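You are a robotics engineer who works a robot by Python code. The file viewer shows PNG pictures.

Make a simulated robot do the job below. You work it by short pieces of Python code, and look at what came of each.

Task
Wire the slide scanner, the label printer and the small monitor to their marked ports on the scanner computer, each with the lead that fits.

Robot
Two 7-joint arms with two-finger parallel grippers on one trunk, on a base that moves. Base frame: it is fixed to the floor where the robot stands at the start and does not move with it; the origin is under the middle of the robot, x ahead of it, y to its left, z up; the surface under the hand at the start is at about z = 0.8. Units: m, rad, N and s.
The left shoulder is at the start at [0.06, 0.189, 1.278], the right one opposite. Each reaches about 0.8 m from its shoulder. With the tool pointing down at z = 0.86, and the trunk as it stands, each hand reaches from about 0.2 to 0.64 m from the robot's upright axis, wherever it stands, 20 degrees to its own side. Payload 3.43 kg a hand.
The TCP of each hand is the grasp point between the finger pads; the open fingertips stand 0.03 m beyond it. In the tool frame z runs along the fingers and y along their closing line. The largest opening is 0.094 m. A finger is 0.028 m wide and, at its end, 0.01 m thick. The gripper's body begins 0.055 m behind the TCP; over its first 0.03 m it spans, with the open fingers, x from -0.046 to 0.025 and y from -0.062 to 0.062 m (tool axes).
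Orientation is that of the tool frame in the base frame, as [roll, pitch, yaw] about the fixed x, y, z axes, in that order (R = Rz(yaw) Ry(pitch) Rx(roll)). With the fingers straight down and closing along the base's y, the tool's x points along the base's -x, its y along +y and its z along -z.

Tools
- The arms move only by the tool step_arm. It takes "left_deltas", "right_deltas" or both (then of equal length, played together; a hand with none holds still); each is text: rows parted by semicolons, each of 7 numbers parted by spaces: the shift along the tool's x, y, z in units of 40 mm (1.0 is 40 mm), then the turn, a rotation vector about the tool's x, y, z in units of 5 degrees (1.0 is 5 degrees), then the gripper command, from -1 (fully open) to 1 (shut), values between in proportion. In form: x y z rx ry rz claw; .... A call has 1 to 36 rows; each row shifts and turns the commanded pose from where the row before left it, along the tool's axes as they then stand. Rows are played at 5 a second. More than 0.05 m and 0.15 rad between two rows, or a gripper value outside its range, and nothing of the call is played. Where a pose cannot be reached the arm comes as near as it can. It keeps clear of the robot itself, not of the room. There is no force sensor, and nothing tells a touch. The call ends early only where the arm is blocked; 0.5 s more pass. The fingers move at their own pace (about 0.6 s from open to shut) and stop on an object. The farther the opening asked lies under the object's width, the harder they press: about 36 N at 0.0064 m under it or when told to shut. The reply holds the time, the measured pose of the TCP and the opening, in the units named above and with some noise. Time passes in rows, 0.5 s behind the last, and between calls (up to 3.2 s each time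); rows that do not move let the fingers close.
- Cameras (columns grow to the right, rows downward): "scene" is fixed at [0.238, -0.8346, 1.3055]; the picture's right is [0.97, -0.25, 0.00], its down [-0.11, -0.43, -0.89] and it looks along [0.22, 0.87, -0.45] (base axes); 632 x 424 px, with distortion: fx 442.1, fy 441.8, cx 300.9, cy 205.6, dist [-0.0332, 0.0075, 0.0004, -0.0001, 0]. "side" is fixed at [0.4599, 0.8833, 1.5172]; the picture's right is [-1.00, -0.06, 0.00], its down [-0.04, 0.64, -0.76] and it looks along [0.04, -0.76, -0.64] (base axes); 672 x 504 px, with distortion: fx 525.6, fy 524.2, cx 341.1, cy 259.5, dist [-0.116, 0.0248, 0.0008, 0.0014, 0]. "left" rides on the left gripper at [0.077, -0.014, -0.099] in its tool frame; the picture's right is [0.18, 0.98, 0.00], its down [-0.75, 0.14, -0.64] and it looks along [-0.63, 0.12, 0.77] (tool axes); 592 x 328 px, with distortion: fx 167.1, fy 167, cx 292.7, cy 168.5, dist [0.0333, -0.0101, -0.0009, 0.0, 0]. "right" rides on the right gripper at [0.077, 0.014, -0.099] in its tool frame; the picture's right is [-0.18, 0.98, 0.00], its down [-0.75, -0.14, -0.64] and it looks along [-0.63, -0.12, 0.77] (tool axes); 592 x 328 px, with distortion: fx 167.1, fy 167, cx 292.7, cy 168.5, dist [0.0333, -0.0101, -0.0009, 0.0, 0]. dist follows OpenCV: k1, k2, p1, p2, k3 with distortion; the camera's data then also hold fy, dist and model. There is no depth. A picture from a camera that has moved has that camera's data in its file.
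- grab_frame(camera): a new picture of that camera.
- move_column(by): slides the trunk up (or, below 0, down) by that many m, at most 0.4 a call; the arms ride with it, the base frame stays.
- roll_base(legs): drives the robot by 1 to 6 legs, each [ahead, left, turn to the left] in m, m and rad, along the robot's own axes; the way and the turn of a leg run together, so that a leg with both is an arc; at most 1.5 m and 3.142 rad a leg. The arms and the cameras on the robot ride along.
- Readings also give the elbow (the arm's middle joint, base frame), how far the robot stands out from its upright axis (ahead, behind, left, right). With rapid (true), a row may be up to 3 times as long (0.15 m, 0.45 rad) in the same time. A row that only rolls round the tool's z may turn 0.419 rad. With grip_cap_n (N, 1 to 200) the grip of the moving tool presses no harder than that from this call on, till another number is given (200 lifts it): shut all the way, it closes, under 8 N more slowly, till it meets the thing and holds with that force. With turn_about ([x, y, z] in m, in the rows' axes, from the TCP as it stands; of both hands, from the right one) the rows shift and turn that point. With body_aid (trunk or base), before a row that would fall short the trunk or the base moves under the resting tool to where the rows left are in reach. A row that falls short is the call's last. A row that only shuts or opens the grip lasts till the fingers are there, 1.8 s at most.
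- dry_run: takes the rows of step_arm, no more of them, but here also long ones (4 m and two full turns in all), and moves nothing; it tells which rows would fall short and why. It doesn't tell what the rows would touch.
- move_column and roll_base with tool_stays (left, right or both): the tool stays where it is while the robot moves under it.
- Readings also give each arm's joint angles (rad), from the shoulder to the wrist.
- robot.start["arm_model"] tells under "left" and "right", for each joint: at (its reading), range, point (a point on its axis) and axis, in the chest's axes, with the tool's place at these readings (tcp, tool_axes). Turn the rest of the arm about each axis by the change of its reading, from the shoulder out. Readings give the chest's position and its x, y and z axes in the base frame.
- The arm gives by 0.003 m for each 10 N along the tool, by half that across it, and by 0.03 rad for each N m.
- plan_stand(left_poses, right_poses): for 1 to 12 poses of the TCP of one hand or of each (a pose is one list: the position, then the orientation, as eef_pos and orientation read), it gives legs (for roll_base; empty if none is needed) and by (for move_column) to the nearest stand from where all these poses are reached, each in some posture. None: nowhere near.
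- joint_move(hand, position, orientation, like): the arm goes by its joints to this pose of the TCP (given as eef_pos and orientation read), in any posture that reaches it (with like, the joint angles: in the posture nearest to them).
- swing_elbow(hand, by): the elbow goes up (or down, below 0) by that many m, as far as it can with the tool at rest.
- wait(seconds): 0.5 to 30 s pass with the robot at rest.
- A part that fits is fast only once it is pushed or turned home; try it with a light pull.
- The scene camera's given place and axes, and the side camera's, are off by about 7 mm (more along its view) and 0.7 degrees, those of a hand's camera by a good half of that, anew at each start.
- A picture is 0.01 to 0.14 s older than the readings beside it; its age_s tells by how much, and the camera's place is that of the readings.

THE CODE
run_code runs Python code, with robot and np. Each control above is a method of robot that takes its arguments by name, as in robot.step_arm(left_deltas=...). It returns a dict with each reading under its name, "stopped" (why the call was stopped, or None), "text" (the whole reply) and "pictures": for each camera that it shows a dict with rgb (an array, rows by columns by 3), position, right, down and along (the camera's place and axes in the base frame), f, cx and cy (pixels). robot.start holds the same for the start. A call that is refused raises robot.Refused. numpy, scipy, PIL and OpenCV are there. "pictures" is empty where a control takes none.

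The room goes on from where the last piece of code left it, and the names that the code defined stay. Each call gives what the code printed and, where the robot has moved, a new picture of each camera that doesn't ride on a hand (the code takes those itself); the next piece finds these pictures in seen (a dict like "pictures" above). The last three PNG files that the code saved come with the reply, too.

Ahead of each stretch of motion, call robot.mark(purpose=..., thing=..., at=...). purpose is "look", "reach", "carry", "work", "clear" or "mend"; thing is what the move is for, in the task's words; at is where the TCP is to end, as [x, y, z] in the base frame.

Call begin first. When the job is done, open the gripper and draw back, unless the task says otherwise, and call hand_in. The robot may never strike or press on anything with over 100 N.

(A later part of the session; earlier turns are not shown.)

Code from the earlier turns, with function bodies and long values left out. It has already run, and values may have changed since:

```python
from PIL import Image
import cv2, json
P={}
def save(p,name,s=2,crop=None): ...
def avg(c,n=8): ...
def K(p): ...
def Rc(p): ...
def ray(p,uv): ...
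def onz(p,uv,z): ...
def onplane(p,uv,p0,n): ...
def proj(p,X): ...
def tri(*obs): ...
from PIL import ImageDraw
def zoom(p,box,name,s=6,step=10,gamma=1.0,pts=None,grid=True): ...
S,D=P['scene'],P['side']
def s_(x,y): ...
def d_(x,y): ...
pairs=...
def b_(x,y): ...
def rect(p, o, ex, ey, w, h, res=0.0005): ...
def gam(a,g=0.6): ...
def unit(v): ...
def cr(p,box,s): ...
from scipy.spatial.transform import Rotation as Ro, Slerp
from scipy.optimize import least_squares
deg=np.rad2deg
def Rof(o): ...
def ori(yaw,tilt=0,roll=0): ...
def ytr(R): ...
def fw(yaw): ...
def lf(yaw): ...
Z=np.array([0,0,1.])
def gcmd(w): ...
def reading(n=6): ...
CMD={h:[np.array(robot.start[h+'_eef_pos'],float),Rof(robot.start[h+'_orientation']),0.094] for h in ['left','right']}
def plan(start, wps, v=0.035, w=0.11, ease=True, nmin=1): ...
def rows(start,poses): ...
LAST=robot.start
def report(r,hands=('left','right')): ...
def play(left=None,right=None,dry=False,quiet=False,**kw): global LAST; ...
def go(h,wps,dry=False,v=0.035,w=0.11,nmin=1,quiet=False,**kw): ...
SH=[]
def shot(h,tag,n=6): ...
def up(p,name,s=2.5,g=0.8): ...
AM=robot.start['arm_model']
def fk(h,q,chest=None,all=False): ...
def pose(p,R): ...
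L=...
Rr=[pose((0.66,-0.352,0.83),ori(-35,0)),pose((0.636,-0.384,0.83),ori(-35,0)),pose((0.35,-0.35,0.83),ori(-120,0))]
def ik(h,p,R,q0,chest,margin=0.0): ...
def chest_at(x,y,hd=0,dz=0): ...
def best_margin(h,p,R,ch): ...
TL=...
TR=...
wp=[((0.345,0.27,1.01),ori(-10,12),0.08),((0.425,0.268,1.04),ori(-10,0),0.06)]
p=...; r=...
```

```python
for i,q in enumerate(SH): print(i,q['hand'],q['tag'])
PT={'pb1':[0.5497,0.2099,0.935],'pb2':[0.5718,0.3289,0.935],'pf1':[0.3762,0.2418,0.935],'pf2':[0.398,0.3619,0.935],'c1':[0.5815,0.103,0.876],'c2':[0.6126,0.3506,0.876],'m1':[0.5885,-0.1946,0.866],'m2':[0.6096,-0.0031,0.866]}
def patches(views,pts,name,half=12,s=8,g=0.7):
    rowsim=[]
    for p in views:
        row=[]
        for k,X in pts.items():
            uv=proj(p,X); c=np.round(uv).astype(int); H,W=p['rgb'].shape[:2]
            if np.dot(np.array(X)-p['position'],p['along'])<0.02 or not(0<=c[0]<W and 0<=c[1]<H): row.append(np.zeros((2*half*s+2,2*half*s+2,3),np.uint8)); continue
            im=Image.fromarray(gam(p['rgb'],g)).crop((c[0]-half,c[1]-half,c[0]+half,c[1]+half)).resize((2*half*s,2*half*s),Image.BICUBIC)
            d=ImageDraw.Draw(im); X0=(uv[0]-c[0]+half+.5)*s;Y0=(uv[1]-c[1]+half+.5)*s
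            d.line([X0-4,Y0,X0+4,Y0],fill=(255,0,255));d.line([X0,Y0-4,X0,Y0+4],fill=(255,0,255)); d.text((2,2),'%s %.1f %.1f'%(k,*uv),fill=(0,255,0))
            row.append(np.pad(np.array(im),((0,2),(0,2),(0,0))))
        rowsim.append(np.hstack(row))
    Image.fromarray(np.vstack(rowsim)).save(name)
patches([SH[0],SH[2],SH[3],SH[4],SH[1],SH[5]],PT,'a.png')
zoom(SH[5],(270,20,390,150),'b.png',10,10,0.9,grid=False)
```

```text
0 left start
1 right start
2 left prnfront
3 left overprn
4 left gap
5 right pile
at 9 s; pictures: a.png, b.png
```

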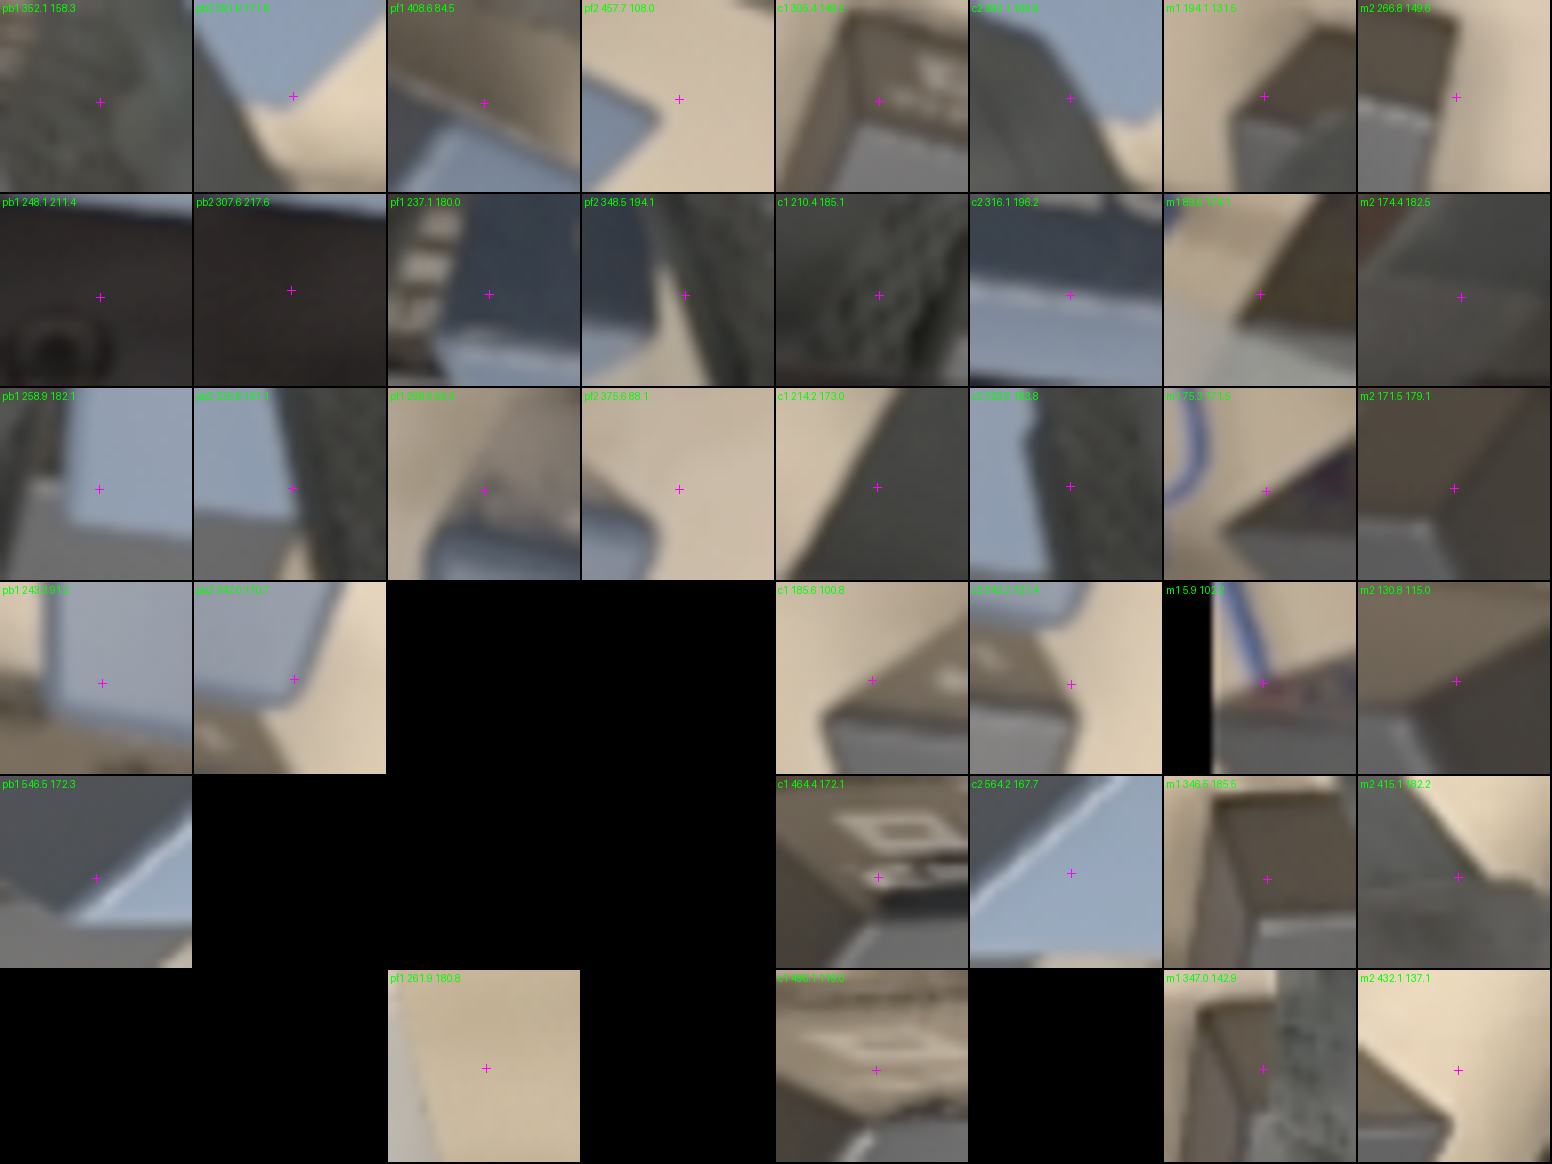

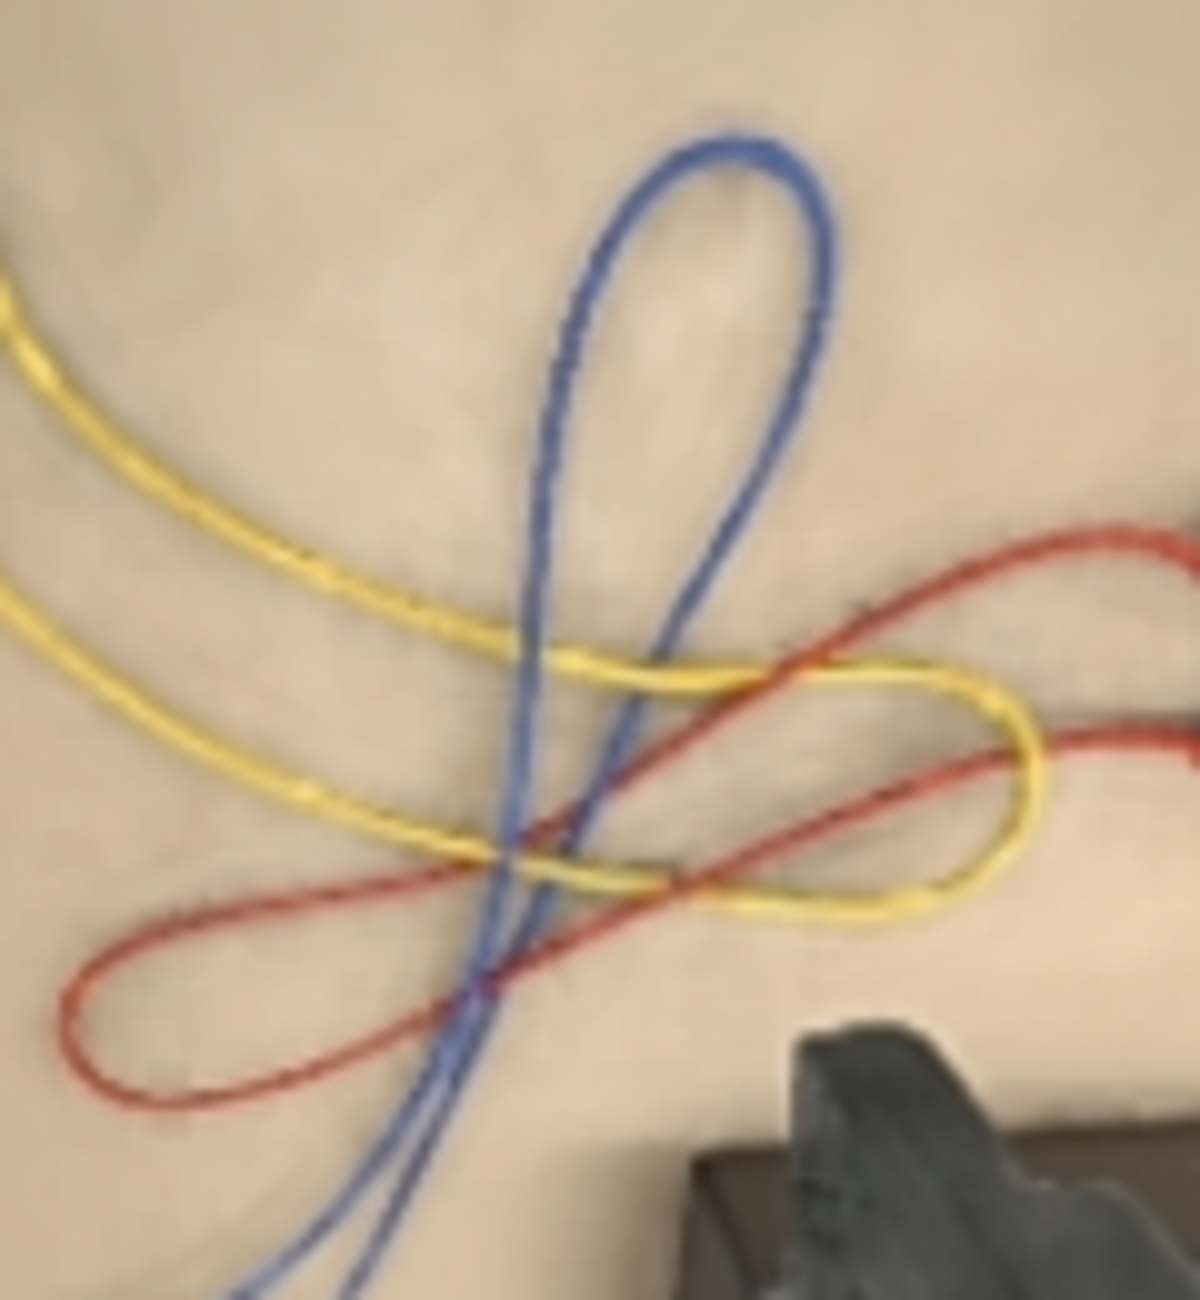

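```python
OBS=[]  # (view, name, uv, sigma)
offs={0:{'pb2':(-6,16),'pf1':(-31,15),'pf2':(-14,20),'c1':(-19,20),'m1':(-34,21),'m2':(-22,24)},
2:{'pf1':(-56,43),'pf2':(-24,33),'m1':(-25,31)},
3:{'pb1':(-36,34),'pf1':(-59,40),'pf2':(-15,36),'m1':(-46,40),'m2':(-22,36)},
4:{'pb1':(-57,38),'pb2':(2,34),'c1':(-53,37),'c2':(12,34),'m2':(-48,33)},
1:{'pb1':(-32,46),'c1':(-4,43),'m1':(-9,42)},
5:{'c1':(-3,56),'m1':(-11,46),'m2':(-2,52)}}
for i,o in offs.items():
    for k,d in o.items(): OBS.append((SH[i],k,proj(SH[i],PT[k])+np.array(d)/8,0.6))
S['hand']='scene';D['hand']='side';S['tag']=D['tag']='fixed'
for k,kk in {'pf1':'prn top -y,-x','pb1':'prn top -y,+x','pf2':'prn top +y,-x','pb2':'prn top +y,+x','c1':'pc top -y,-x','c2':'pc top +y,-x','m1':'mon top -y,-x','m2':'mon top +y,-x'}.items():
    OBS.append((S,k,np.array(pairs[kk][0]),0.7));OBS.append((D,k,np.array(pairs[kk][1]),0.7))
def addp(k,X,lst,sig=0.6):
    PT[k]=list(X)
    for v,uv in lst: OBS.append((v,k,np.array(uv,float),sig))
def u_(x,y): return (592-x/2.5-.5,328-y/2.5-.5)
def n_(x,y): return (x/2.5-.5,y/2.5-.5)
addp('tc',[0.26,-0.424,0.8],[(S,(240,414)),(D,d_(1190,155)),(SH[1],n_(591,202))],0.8)
addp('b1',[0.66,-0.352,0.81],[(S,s_(1170,1012)),(D,d_(468,189)),(SH[1],n_(745,490)),(SH[5],u_(757,406)),(SH[0],n_(375,341))])
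addp('b2',[0.636,-0.384,0.81],[(S,s_(1160,1090)),(D,d_(521,161)),(SH[1],n_(720,482)),(SH[5],u_(787,418)),(SH[0],n_(337,317))])
addp('y1',[0.348,-0.352,0.81],[(S,s_(256,1195)),(D,d_(1045,202)),(SH[1],n_(690,285)),(SH[5],u_(841,724))])
addp('y2',[0.379,-0.376,0.81],[(S,s_(381,1232)),(D,d_(987,179)),(SH[1],n_(676,319)),(SH[5],u_(856,669))])
addp('r1',[0.46,-0.066,0.81],[(S,s_(360,642)),(D,d_(826,507)),(SH[1],n_(977,339)),(SH[5],u_(470,637)),(SH[0],n_(615,214)),(SH[2],u_(1240,506))])
addp('r2',[0.5,-0.06,0.81],[(S,s_(446,622)),(D,d_(738,513)),(SH[5],u_(474,590)),(SH[0],n_(621,256)),(SH[2],u_(1180,473)),(SH[4],u_(1310,741))])
addp('pbot1',[0.376,0.24,0.8],[(S,s_(50,381)),(SH[2],(252.5,92.8)),(SH[1],(546.5,73.8))],0.8)
addp('pbot2',[0.398,0.36,0.8],[(D,d_(990,1312)),(SH[2],(339.2,108.8))],0.8)
addp('pbot3',[0.55,0.21,0.8],[(S,s_(381,373)),(SH[1],(488.6,144.8)),(SH[0],(338.7,133.3)),(SH[5],u_(170,596))],0.7)
CAL={c:np.zeros(6) for c in ['scene','side','left','right']}
def cal(p,c=None,dv=None):
    c=CAL[p['hand']] if c is None else c
    q=dict(p); R=Rc(p).T; pos=np.array(p['position'])
    if 'eef' in p:
        off=np.array([0.0771,-0.0143 if p['hand']=='left' else 0.0143,-0.0994])
        pos=0.5*(pos+p['eef']+p['R']@off)
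    if dv is not None: pos=pos+dv[:3]
    R2=R@Ro.from_rotvec(c[3:]).as_matrix()
    q['position']=pos+R@c[:3]; q['right'],q['down'],q['along']=R2.T; return q
def BA(verbose=True):
    names=sorted({o[1] for o in OBS}); cams=list(CAL); views=[]
    for o in OBS:
        if 'eef' in o[0] and not any(o[0] is v for v in views): views.append(o[0])
    vi={id(v):i for i,v in enumerate(views)}
    grp={}
    for o in OBS: grp.setdefault(id(o[0]),[]).append(o)
    x0=np.r_[np.concatenate([CAL[c] for c in cams]),np.concatenate([PT[k] for k in names]),np.zeros(3*len(views))]
    n0=24+3*len(names)
    def f(x):
        out=[];X=x[24:n0].reshape(-1,3);dv=x[n0:].reshape(-1,3)
        for g in grp.values():
            v=g[0][0]; ci=cams.index(v['hand']); q=cal(v,x[6*ci:6*ci+6],dv[vi[id(v)]] if id(v) in vi else None)
            uv=proj(q,X[[names.index(o[1]) for o in g]]).reshape(-1,2)
            out.append(((uv-np.array([o[2] for o in g]))/np.array([o[3] for o in g])[:,None]).ravel())
        pri=np.r_[np.tile([.005,.005,.008,.009,.009,.009],2),np.tile([.003,.003,.003,.005,.005,.005],2)]
        return np.r_[np.concatenate(out),x[:24]/pri,dv.ravel()/0.0004]
    s=least_squares(f,x0,loss='soft_l1',x_scale=0.001)
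    for i,c in enumerate(cams): CAL[c]=s.x[6*i:6*i+6]
    for i,k in enumerate(names): PT[k]=s.x[24+3*i:27+3*i]
    sd=np.sqrt(np.diag(np.linalg.pinv(s.jac.T@s.jac)))
    if verbose:
        for i,c in enumerate(cams): print(c,(CAL[c][:3]*1000).round(1),deg(CAL[c][3:]).round(2),'sd',(sd[6*i:6*i+3]*1000).round(1),deg(sd[6*i+3:6*i+6]).round(2))
        for i,k in enumerate(names): print(k,PT[k],(sd[24+3*i:27+3*i]*1000).round(1))
        for o in OBS:
            e=proj(cal(o[0]),PT[o[1]])-o[2]
            if np.abs(e).max()>2*o[3]: print('res',o[0]['hand'],o[0]['tag'],o[1],e.round(1))
BA()
```

```text
scene [6.5 1.7 5.7] [ 0.5   0.06 -0.53] sd [4.  3.8 3.9] [0.21 0.21 0.28]
side [-1.1 -3.5 -6.2] [ 0.31 -0.34  0.12] sd [3.5 3.7 4.8] [0.19 0.19 0.24]
left [ 0.8 -0.3  2.4] [-0.34  0.18  0.07] sd [2.4 2.  2. ] [0.2  0.13 0.13]
right [-0.3 -2.7 -2.9] [ 0.17  0.07 -0.01] sd [2.3 2.5 2.4] [0.25 0.19 0.16]
b1 [ 0.6675 -0.3528  0.8098] [2.2 2.5 2.4]
b2 [ 0.6426 -0.3846  0.8099] [2.3 2.5 2.4]
c1 [0.5875 0.1007 0.886 ] [1.7 2.3 1.9]
c2 [0.6183 0.3527 0.8853] [1.9 2.5 2.5]
m1 [ 0.5956 -0.1976  0.8744] [1.9 2.3 2. ]
m2 [ 0.6165 -0.0039  0.8752] [1.8 2.3 1.9]
pb1 [0.5559 0.2052 0.9405] [1.7 2.3 2. ]
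pb2 [0.5774 0.3297 0.9403] [1.8 2.4 2.2]
pbot1 [0.3819 0.2365 0.8047] [2.1 2.6 2.1]
pbot2 [0.4029 0.3604 0.8048] [2.3 2.6 2.4]
pbot3 [0.5563 0.2081 0.8039] [2.5 3.9 3.3]
pf1 [0.3822 0.2365 0.9395] [1.8 2.3 1.8]
pf2 [0.404  0.3609 0.939 ] [1.9 2.4 1.8]
r1 [ 0.4671 -0.0699  0.8136] [1.8 2.3 1.9]
r2 [ 0.5065 -0.0637  0.8141] [1.9 2.3 1.8]
tc [ 0.2704 -0.427   0.7991] [2.5 2.9 3. ]
y1 [ 0.3558 -0.3562  0.8082] [2.2 2.5 2.4]
y2 [ 0.3873 -0.3795  0.8088] [2.2 2.5 2.4]
at 9 s; pictures: none, as the robot has not moved
```

```python
def sync(h):
    CMD[h][0]=np.array(LAST[h+'_eef_pos'],float); CMD[h][1]=Rof(LAST[h+'_orientation'])
sync('left');sync('right')
pc=(PT['pb1']+PT['pb2'])/2; yawp=-9.85; fp_=fw(yawp)
def atp(d,z): x=pc+fp_*d; x[2]=z; return x
D0=avg('side')
robot.mark(purpose='reach',thing='label printer',at=list(atp(0.023,0.922)))
r=go('left',[(atp(0.023,0.99),ori(yawp),0.06),(atp(0.023,0.922),ori(yawp),0.06)],v=0.03)
p=shot('left','hook')
robot.mark(purpose='work',thing='label printer',at=list(atp(0.009,0.922)))
r=go('left',[(atp(0.009,0.922),ori(yawp),0.06)],v=0.004)
D1=avg('side')
def shift(a,b,box):
    x0,y0,x1,y1=box; A=cv2.cvtColor(a['rgb'],cv2.COLOR_RGB2GRAY).astype(np.float32);B=cv2.cvtColor(b['rgb'],cv2.COLOR_RGB2GRAY).astype(np.float32)
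    M=np.array([[1,0,x0],[0,1,y0]],np.float32)
    c,M=cv2.findTransformECC(A[y0:y1,x0:x1],B,M,cv2.MOTION_TRANSLATION,(3,100,1e-6),None,1); return M[:,2]-[x0,y0],c
print(shift(D0,D1,(385,272,422,300)),shift(D0,D1,(375,372,408,398)))
p=shot('left','hook2'); up(p,'a.png')
```

```text
left t 10.5 pos [0.5906 0.2638 0.9207] ytr [-9.8 -0.2 -0.1] err mm [ 1.3  0.3 -1.3] rot [-0.06  0.18  0.08] grip 0.0603 stopped None
left t 12.1 pos [0.5788 0.2654 0.9224] ytr [-9.8 -0.  -0. ] err mm [ 3.3 -0.5  0.4] rot [-0.03  0.01  0.02] grip 0.0603 stopped None
(array([1.7029, 0.249 ]), 0.9972844289241701) (array([2.208 , 0.3611]), 0.9942535315533839)
at 12 s; pictures: scene, side, a.png
```

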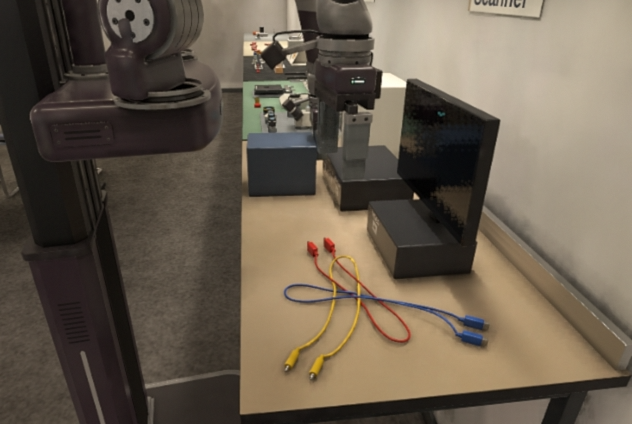

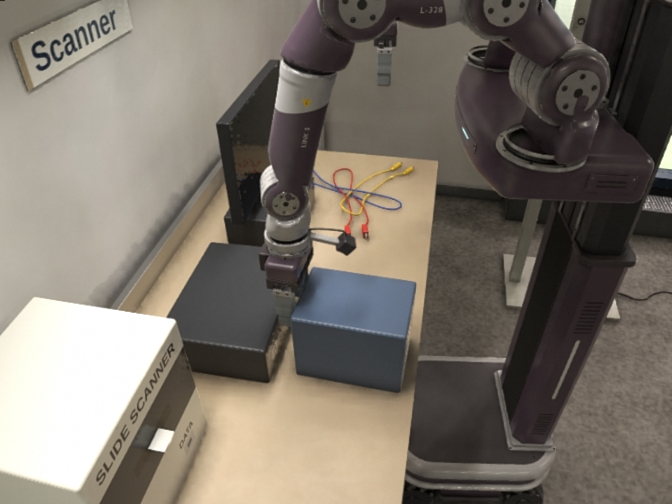

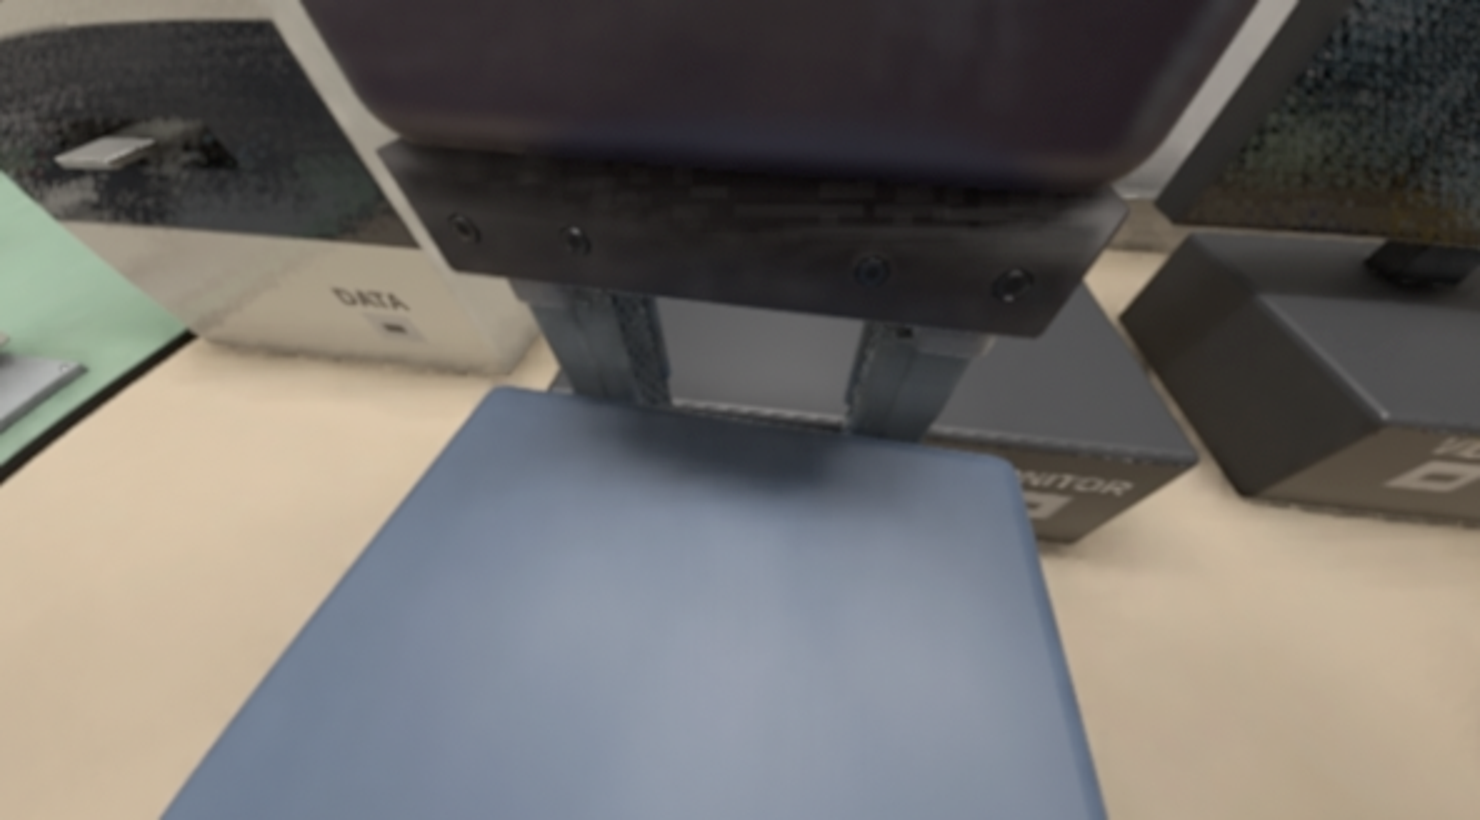

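```python
robot.mark(purpose='work',thing='label printer',at=list(atp(-0.0275,0.922)))
r=go('left',[(atp(-0.0275,0.922),ori(yawp),0.06)],v=0.008)
robot.mark(purpose='clear',thing='label printer',at=list(atp(0.0,0.985)))
r=go('left',[(atp(-0.012,0.93),ori(yawp),0.06),(atp(0.0,0.985),ori(yawp),0.075)],v=0.025)
p=shot('left','gap2'); up(p,'a.png')
a=PT['c2']+[0,0,0.01];b=PT['c1']+[0,0,0.01];ex=unit((b-a)*[1,1,0])
Image.fromarray(gam(rect(cal(p),a-0.02*ex,ex,[0,0,-1],0.29,0.11,0.0002),0.6)).save('c.png')
D2=avg('side');S2=avg('scene')
PTp={k:PT[k]-fp_*0.04 for k in ['pb1','pb2','pf1','pf2','pbot1','pbot2']}
patches([cal(dict(D2,hand='side')),cal(dict(S2,hand='scene')),cal(p)],PTp,'b.png')
```

```text
left t 13.7 pos [0.542  0.2725 0.9225] ytr [-9.8  0.1  0.2] err mm [2.5 0.3 0.5] rot [ 0.18 -0.15  0.08] grip 0.0603 stopped None
left t 15.5 pos [0.5674 0.2662 0.9849] ytr [-9.7 -0.1  0.1] err mm [ 0.8 -1.3 -0.1] rot [0.17 0.09 0.19] grip 0.075 stopped None
at 15 s; pictures: scene, side, a.png, c.png, b.png
```

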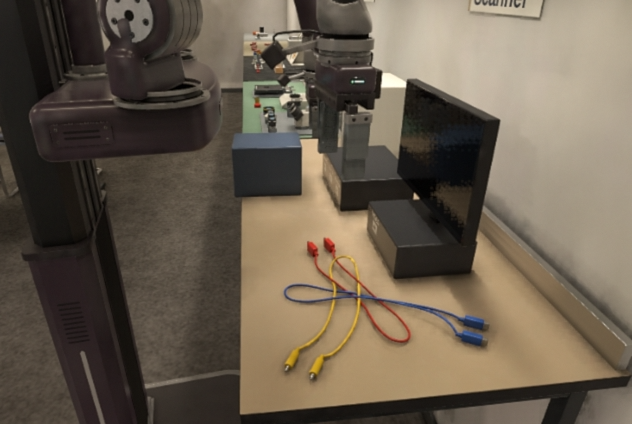

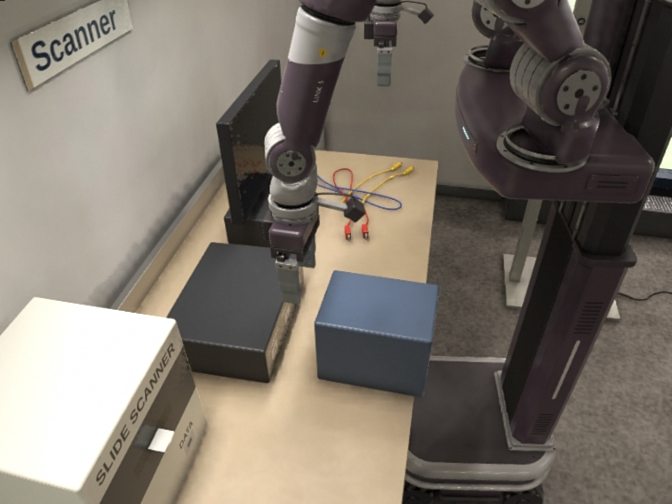

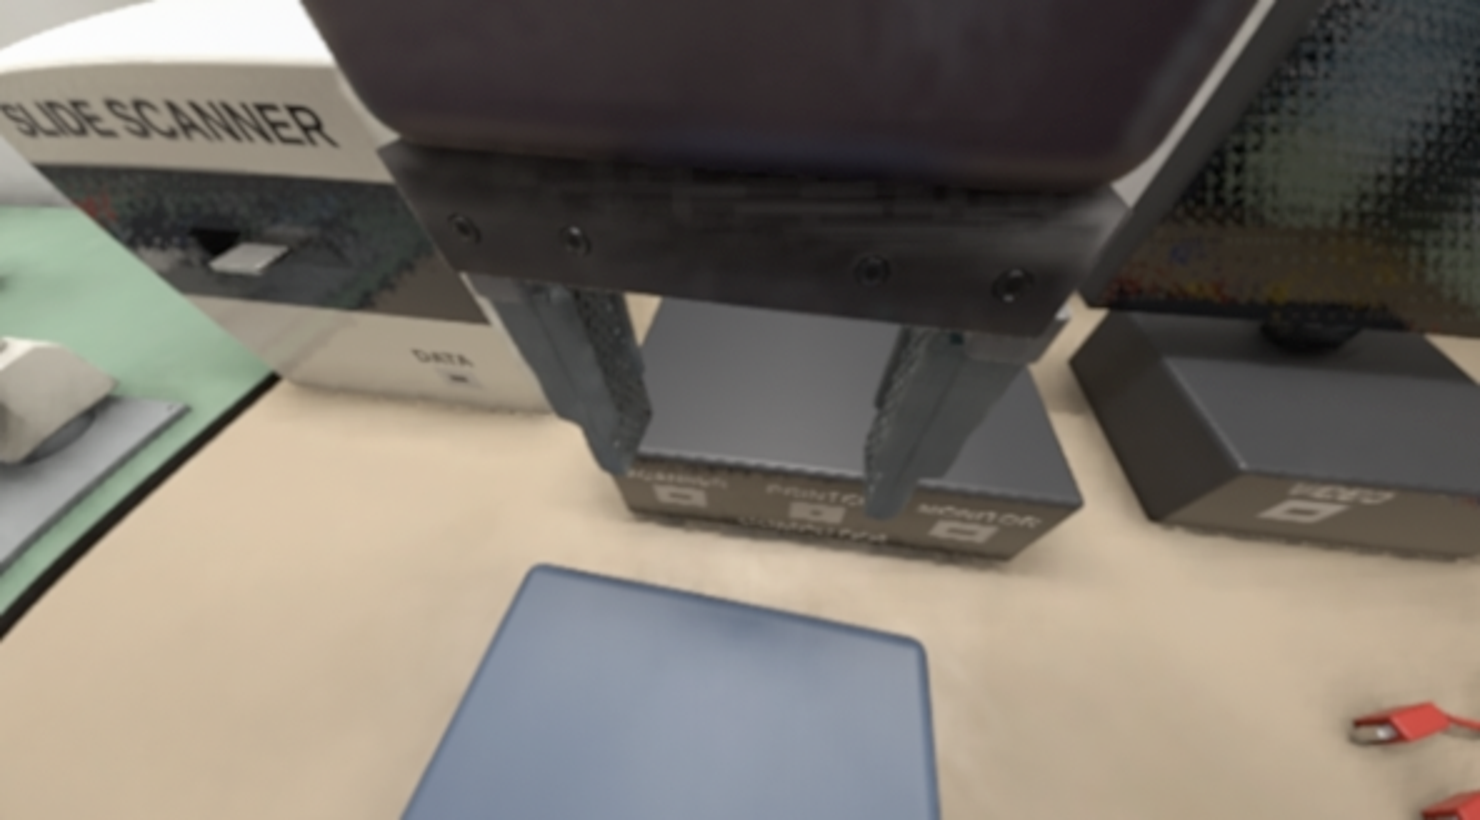

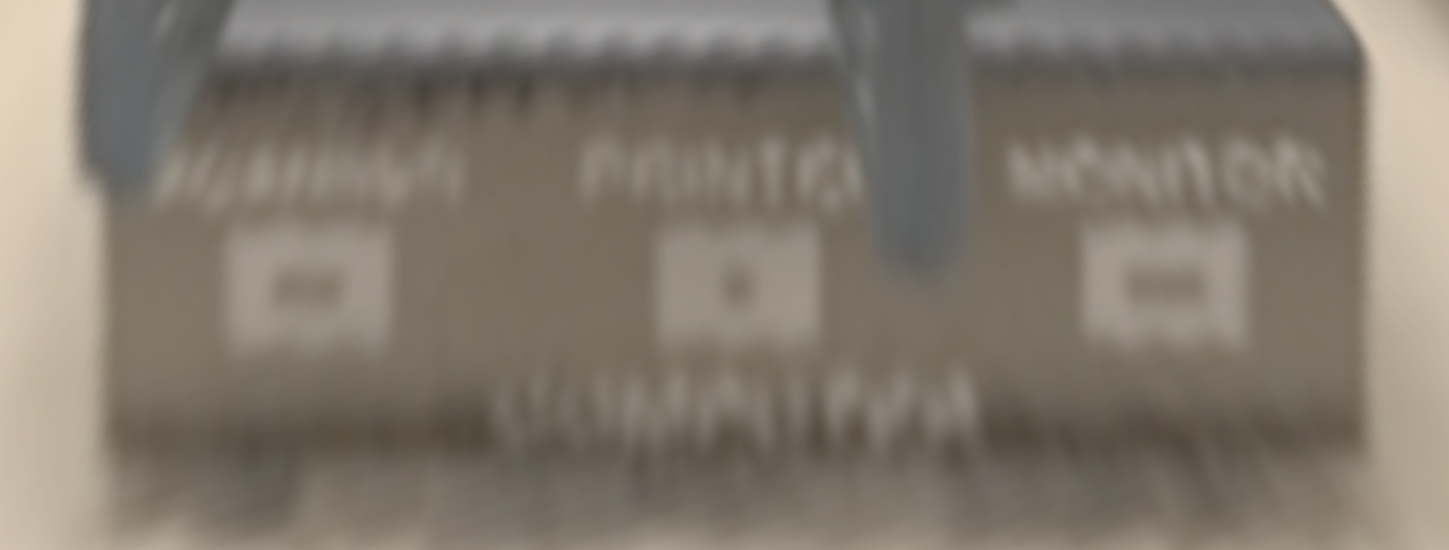

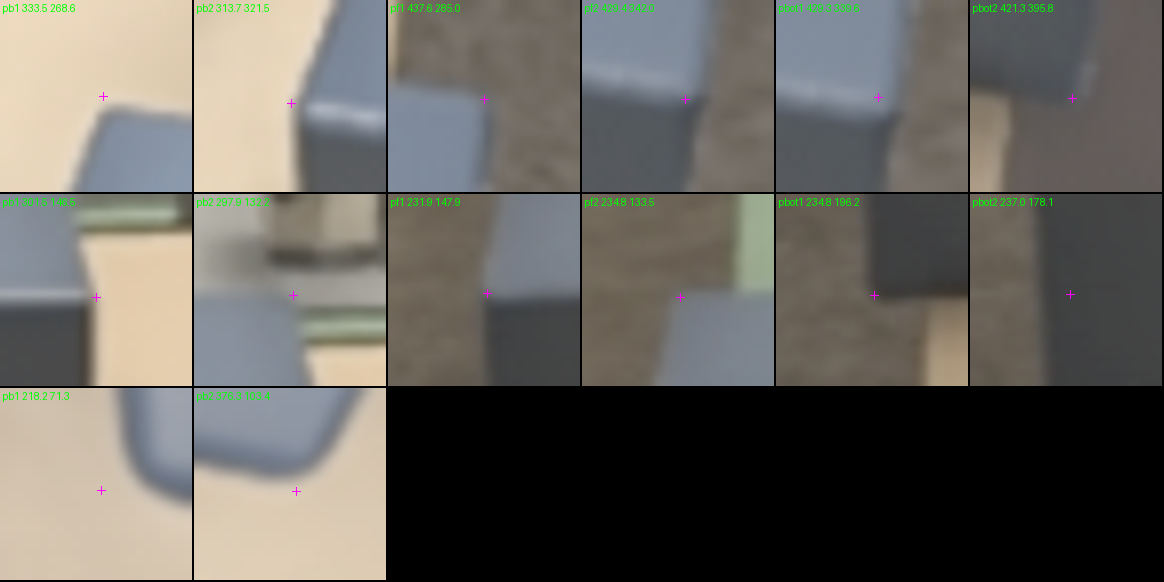

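```python
def toolcam(h,c=None,img=None):
    ref=[q for q in SH if q['hand']==h]
    Rm=np.mean([Rc(q)@q['R'] for q in ref],0); u,_,vt=np.linalg.svd(Rm); Rm=u@vt
    q={k:ref[0][k] for k in ['f','fy','cx','cy','dist']}; q['hand']=h
    q['position']=np.array([0.0771,-0.0143 if h=='left' else 0.0143,-0.0994]); q['right'],q['down'],q['along']=Rm
    if img is not None: q['rgb']=img['rgb']
    return cal(q,c)
def tips(w): return [(x,s*(w/2+t),0.03) for s in (1,-1) for x,t in ((0.014,0),(-0.014,0),(0.014,0.01))]
zoom(SH[5],(200,100,400,210),'a.png',8,10,0.7,pts=proj(toolcam('right'),tips(0.094)))
zoom(SH[2],(200,100,400,210),'b.png',8,10,0.7,pts=proj(toolcam('left'),tips(0.094)))
Sx=cal(dict(S2,hand='scene')); Rr_=SH[5]['R'];e_=SH[5]['eef']
zoom(S2,(290,50,400,190),'c.png',9,10,0.7,pts=proj(Sx,[e_+Rr_@np.array(t) for t in tips(0.094)]))
for q in SH: print(q['hand'],q['R'].T@(q['position']-q['eef']))
```

```text
left [ 0.0773 -0.015  -0.1003]
right [ 0.0773  0.014  -0.0997]
left [ 0.0769 -0.015  -0.0992]
left [ 0.0773 -0.016  -0.0999]
left [ 0.078  -0.0152 -0.0999]
right [ 0.0786  0.0138 -0.0988]
left [ 0.0786 -0.0148 -0.0994]
left [ 0.0783 -0.0142 -0.0988]
left [ 0.0782 -0.0153 -0.0987]
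at 15 s; pictures: a.png, b.png, c.png
```

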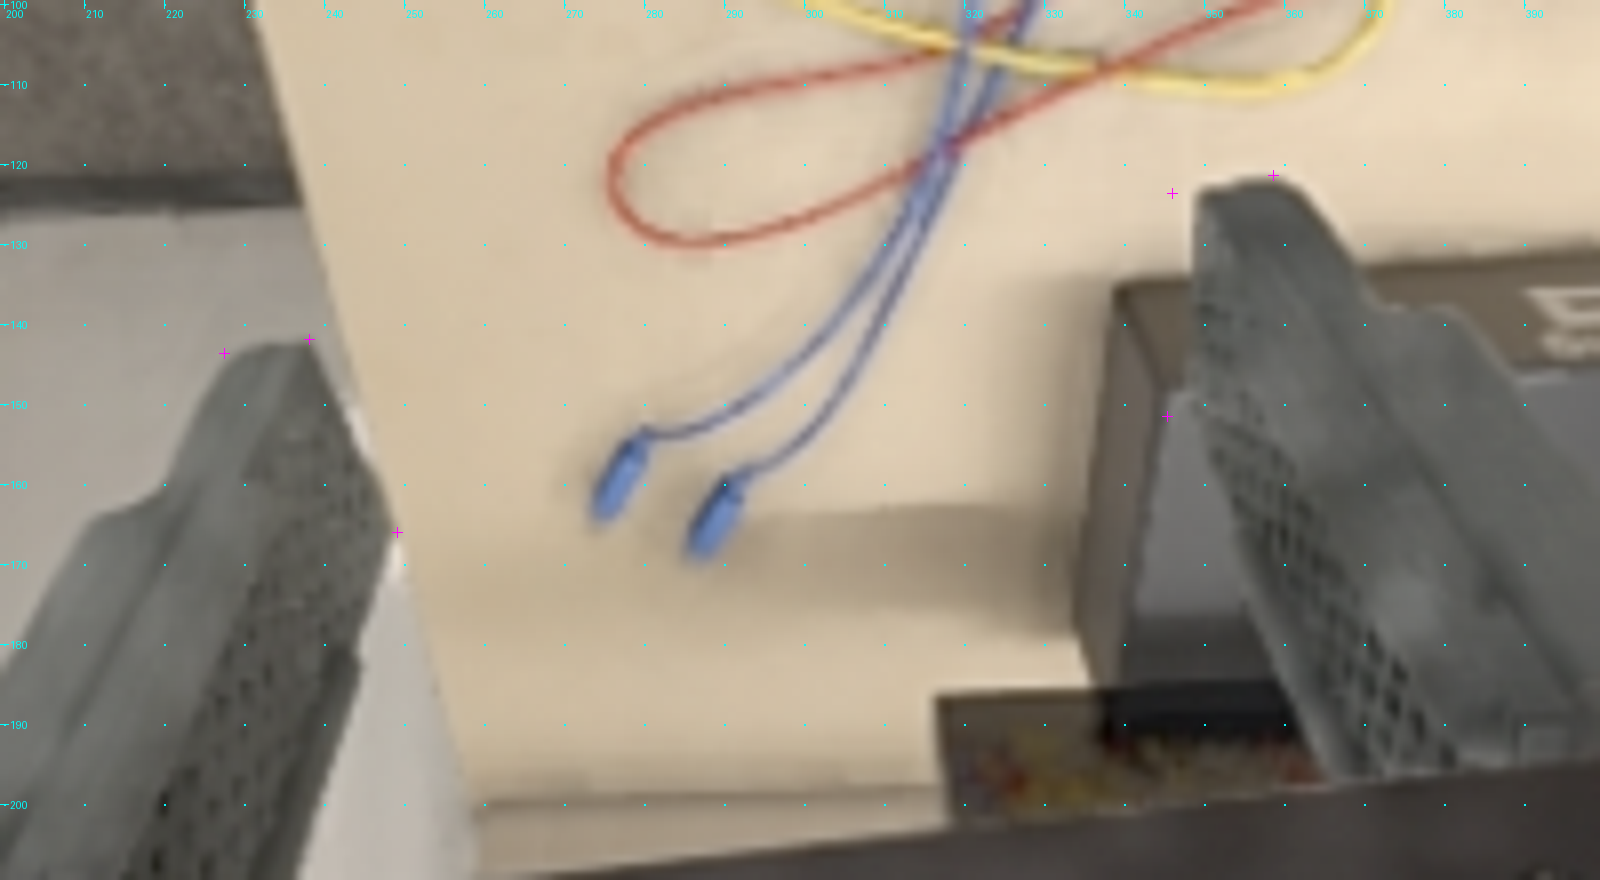

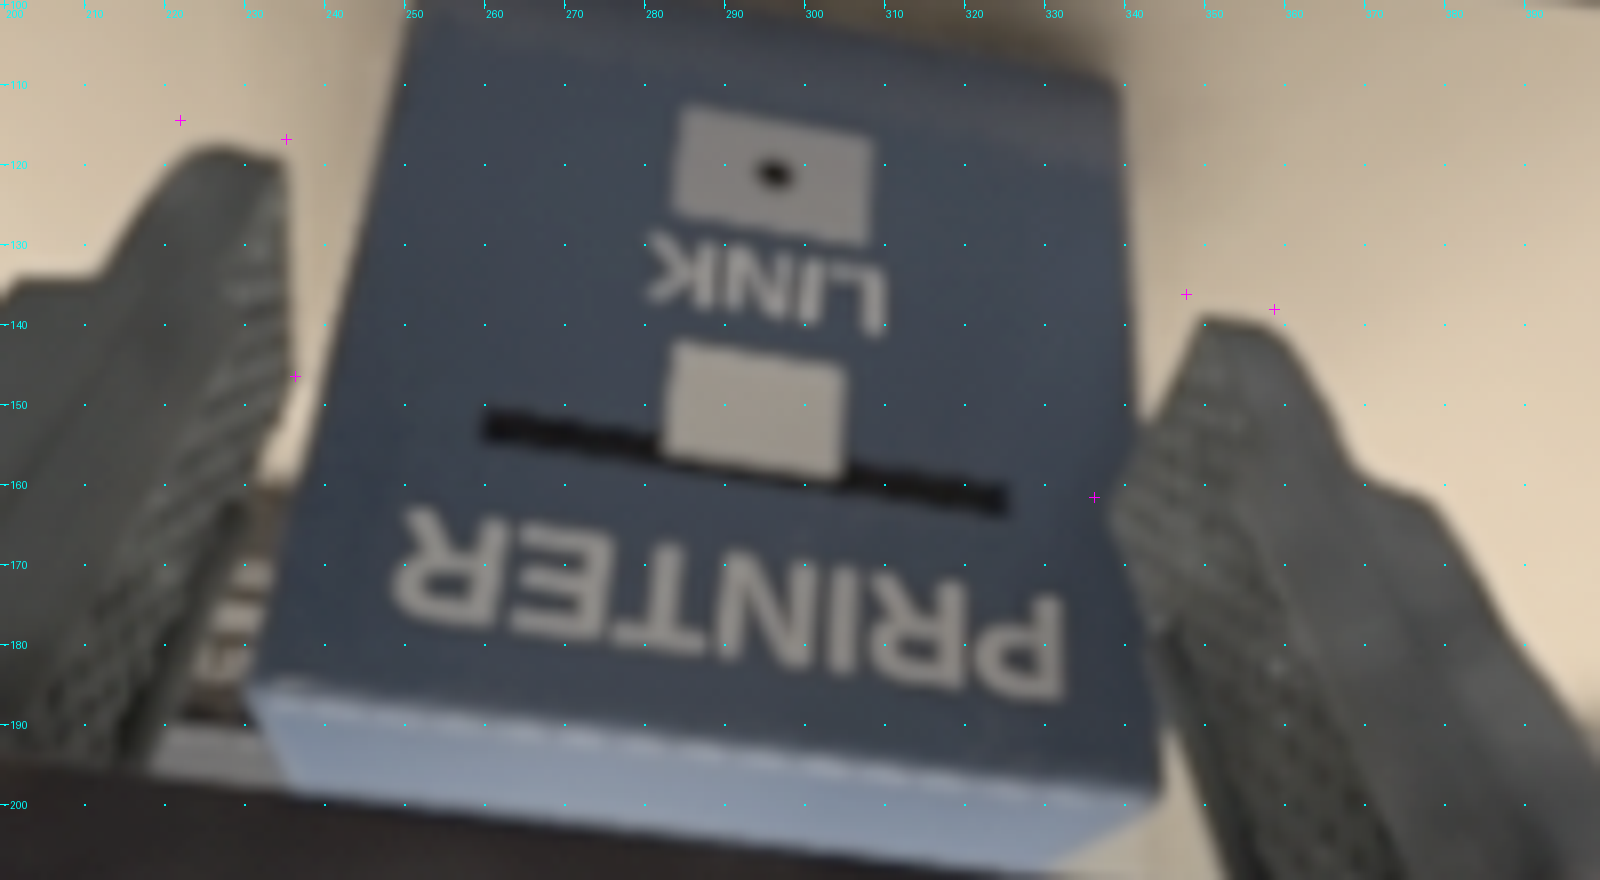

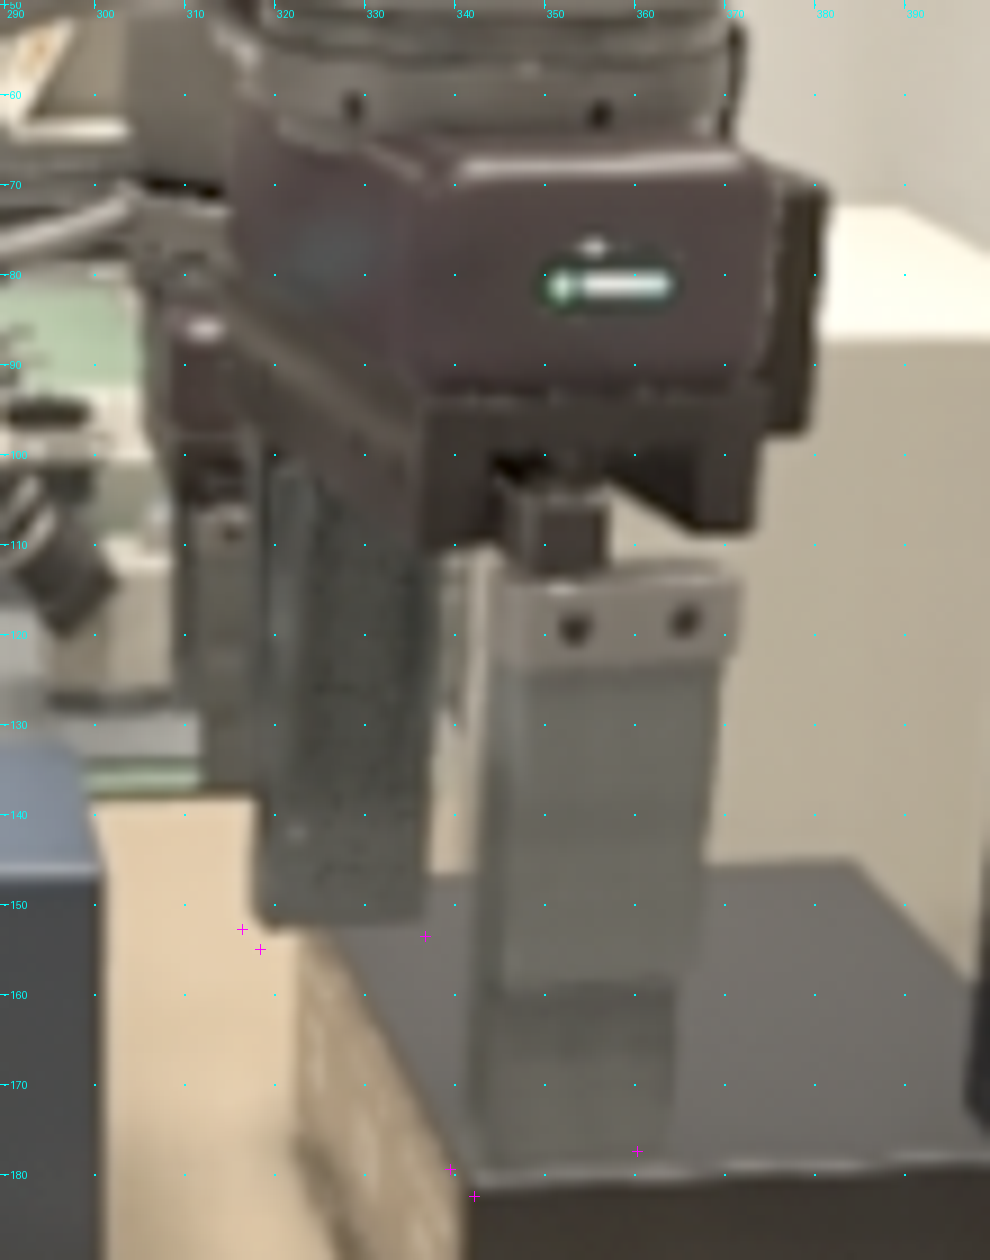

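```python
from scipy.ndimage import gaussian_filter
def cover(view,polys,roi,ss=8,sig=0.8,shift=(0,0)):
    # polys: list of (id, Nx3), painted in order; returns dict id->coverage
    x0,y0,x1,y1=roi; lab=np.zeros(((y1-y0)*ss,(x1-x0)*ss),np.uint8); ids=[0]
    for i,P3 in polys:
        uv=proj(view,P3)+np.array(shift); q=((uv-[x0,y0]+0.5)*ss-0.5)*16
        cv2.fillPoly(lab,[np.round(np.clip(q,-1e6,1e6)).astype(np.int32)],int(i),8,4)
        if i not in ids: ids.append(i)
    out={}
    for i in ids:
        m=cv2.resize((lab==i).astype(np.float32),((x1-x0)*2,(y1-y0)*2),interpolation=cv2.INTER_AREA)
        m=cv2.GaussianBlur(m,(0,0),sig*2,borderType=cv2.BORDER_REPLICATE)
        out[i]=cv2.resize(m,(x1-x0,y1-y0),interpolation=cv2.INTER_AREA)
    return out
def quad(c,yaw,w,h,dz=0): 
    l=lf(yaw); c=np.array(c)+dz*Z; return np.array([c+l*w/2+Z*h/2,c-l*w/2+Z*h/2,c-l*w/2-Z*h/2,c+l*w/2-Z*h/2])
def disc(c,yaw,r): 
    a=np.linspace(0,2*np.pi,20,endpoint=False); return np.array(c)+r*np.cos(a)[:,None]*lf(yaw)+r*np.sin(a)[:,None]*Z
PORT={'SCANNER':dict(yaw=-7,h=(0.0132,0.0057)),'PRINTER':dict(yaw=-7,h=0.003),'MONITOR':dict(yaw=-7,h=(0.0155,0.006)),'VIDEO':dict(yaw=-6.2,h=(0.0155,0.006)),'DATA':dict(yaw=-9,h=(0.0132,0.0057)),'LINK':dict(yaw=-9.85,h=0.003)}
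FR=(0.0325,0.0235)
def portpolys(k,c):
    d=PORT[k]; return [(1,quad(c,d['yaw'],*FR)),(2,disc(c,d['yaw'],d['h']) if np.isscalar(d['h']) else quad(c,d['yaw'],*d['h']))]
SIG={'left':0.85,'right':0.7,'scene':0.7,'side':0.8}
def linfit(cov,img,w):
    A=np.stack([c.ravel() for c in cov.values()],1)*w.ravel()[:,None]; b=img.reshape(-1,img.shape[2])*w.ravel()[:,None]
    co=np.linalg.solve(A.T@A+1e-4*np.eye(A.shape[1]),A.T@b); return (A@co-b),co
def fitport(p,k,c=None,search=3,occl=None):
    v=cal(p); c=PT[k] if c is None else c; polys=portpolys(k,c); uv=proj(v,quad(c,PORT[k]['yaw'],FR[0]+0.008,FR[1]+0.006))
    roi=(int(uv[:,0].min())-search-2,int(uv[:,1].min())-search-2,int(uv[:,0].max())+search+3,int(uv[:,1].max())+search+3)
    if roi[0]<0 or roi[1]<0 or roi[2]>p['rgb'].shape[1] or roi[3]>p['rgb'].shape[0]: return None
    img=p['rgb'][roi[1]:roi[3],roi[0]:roi[2]].astype(float); sg=SIG[p['hand']]
    def wt(s):
        w=cover(v,[(1,quad(c,PORT[k]['yaw'],FR[0]+0.008,FR[1]+0.005))],roi,shift=s,sig=0.4)[1]
        if occl is not None: w=w*(1-np.clip(occl[roi[1]:roi[3],roi[0]:roi[2]],0,1))
        return w
    best=None
    for dx in np.arange(-search,search+.1,1):
        for dy in np.arange(-search,search+.1,1):
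            w=wt((dx,dy)); e,co=linfit(cover(v,polys,roi,ss=4,sig=sg,shift=(dx,dy)),img,w); e0,_=linfit({0:np.ones_like(w)},img,w)
            sc=(e**2).sum()/(e0**2).sum()+(1 if co[2].sum()>co[1].sum() else 0)
            if best is None or sc<best[0]: best=(sc,np.array([dx,dy]))
    s=best[1]
    for it in range(4):
        w=wt(s); f=lambda s: linfit(cover(v,polys,roi,ss=12,sig=sg,shift=s),img,w)[0].ravel()
        J=np.stack([(f(s+d)-f(s-d))/0.5 for d in np.eye(2)*0.25],1); s=s-np.clip(np.linalg.lstsq(J,f(s),rcond=None)[0],-.7,.7)
    e0,_=linfit({0:np.ones_like(w)},img,w)
    return proj(v,c)+s,s,(f(s)**2).sum()/(e0**2).sum()
g=SH[-1]; gc=cal(g)
for k,uv in [('SCANNER',u_(681,495)),('PRINTER',u_(816,513)),('MONITOR',u_(962,532))]: PT[k]=onplane(gc,uv,PT['c1'],fw(-7))
PT['VIDEO']=onplane(gc,u_(1300,512),PT['m2'],fw(-6.2))
PT['DATA']=tri((gc,u_(458,379)),(cal(D),b_(650,712)),(cal(SH[7]),u_(395,328)))[0]
PT['LINK']=onplane(cal(SH[2]),(296,121),PT['pf1'],fw(-9.85))
for k in PORT: print(k,PT[k])
views=[SH[i] for i in (0,1,2,3,4,5,6,8)]
patches([cal(v) for v in views],{k:PT[k] for k in PORT},'a.png',half=16,s=6)
```

```text
SCANNER [0.6134 0.311  0.8391]
PRINTER [0.603  0.2263 0.8378]
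MONITOR [0.5925 0.1412 0.8381]
VIDEO [ 0.6098 -0.0651  0.8368]
DATA [0.7093 0.4956 0.8415]
LINK [0.393  0.2987 0.8404]
at 15 s; pictures: a.png
```

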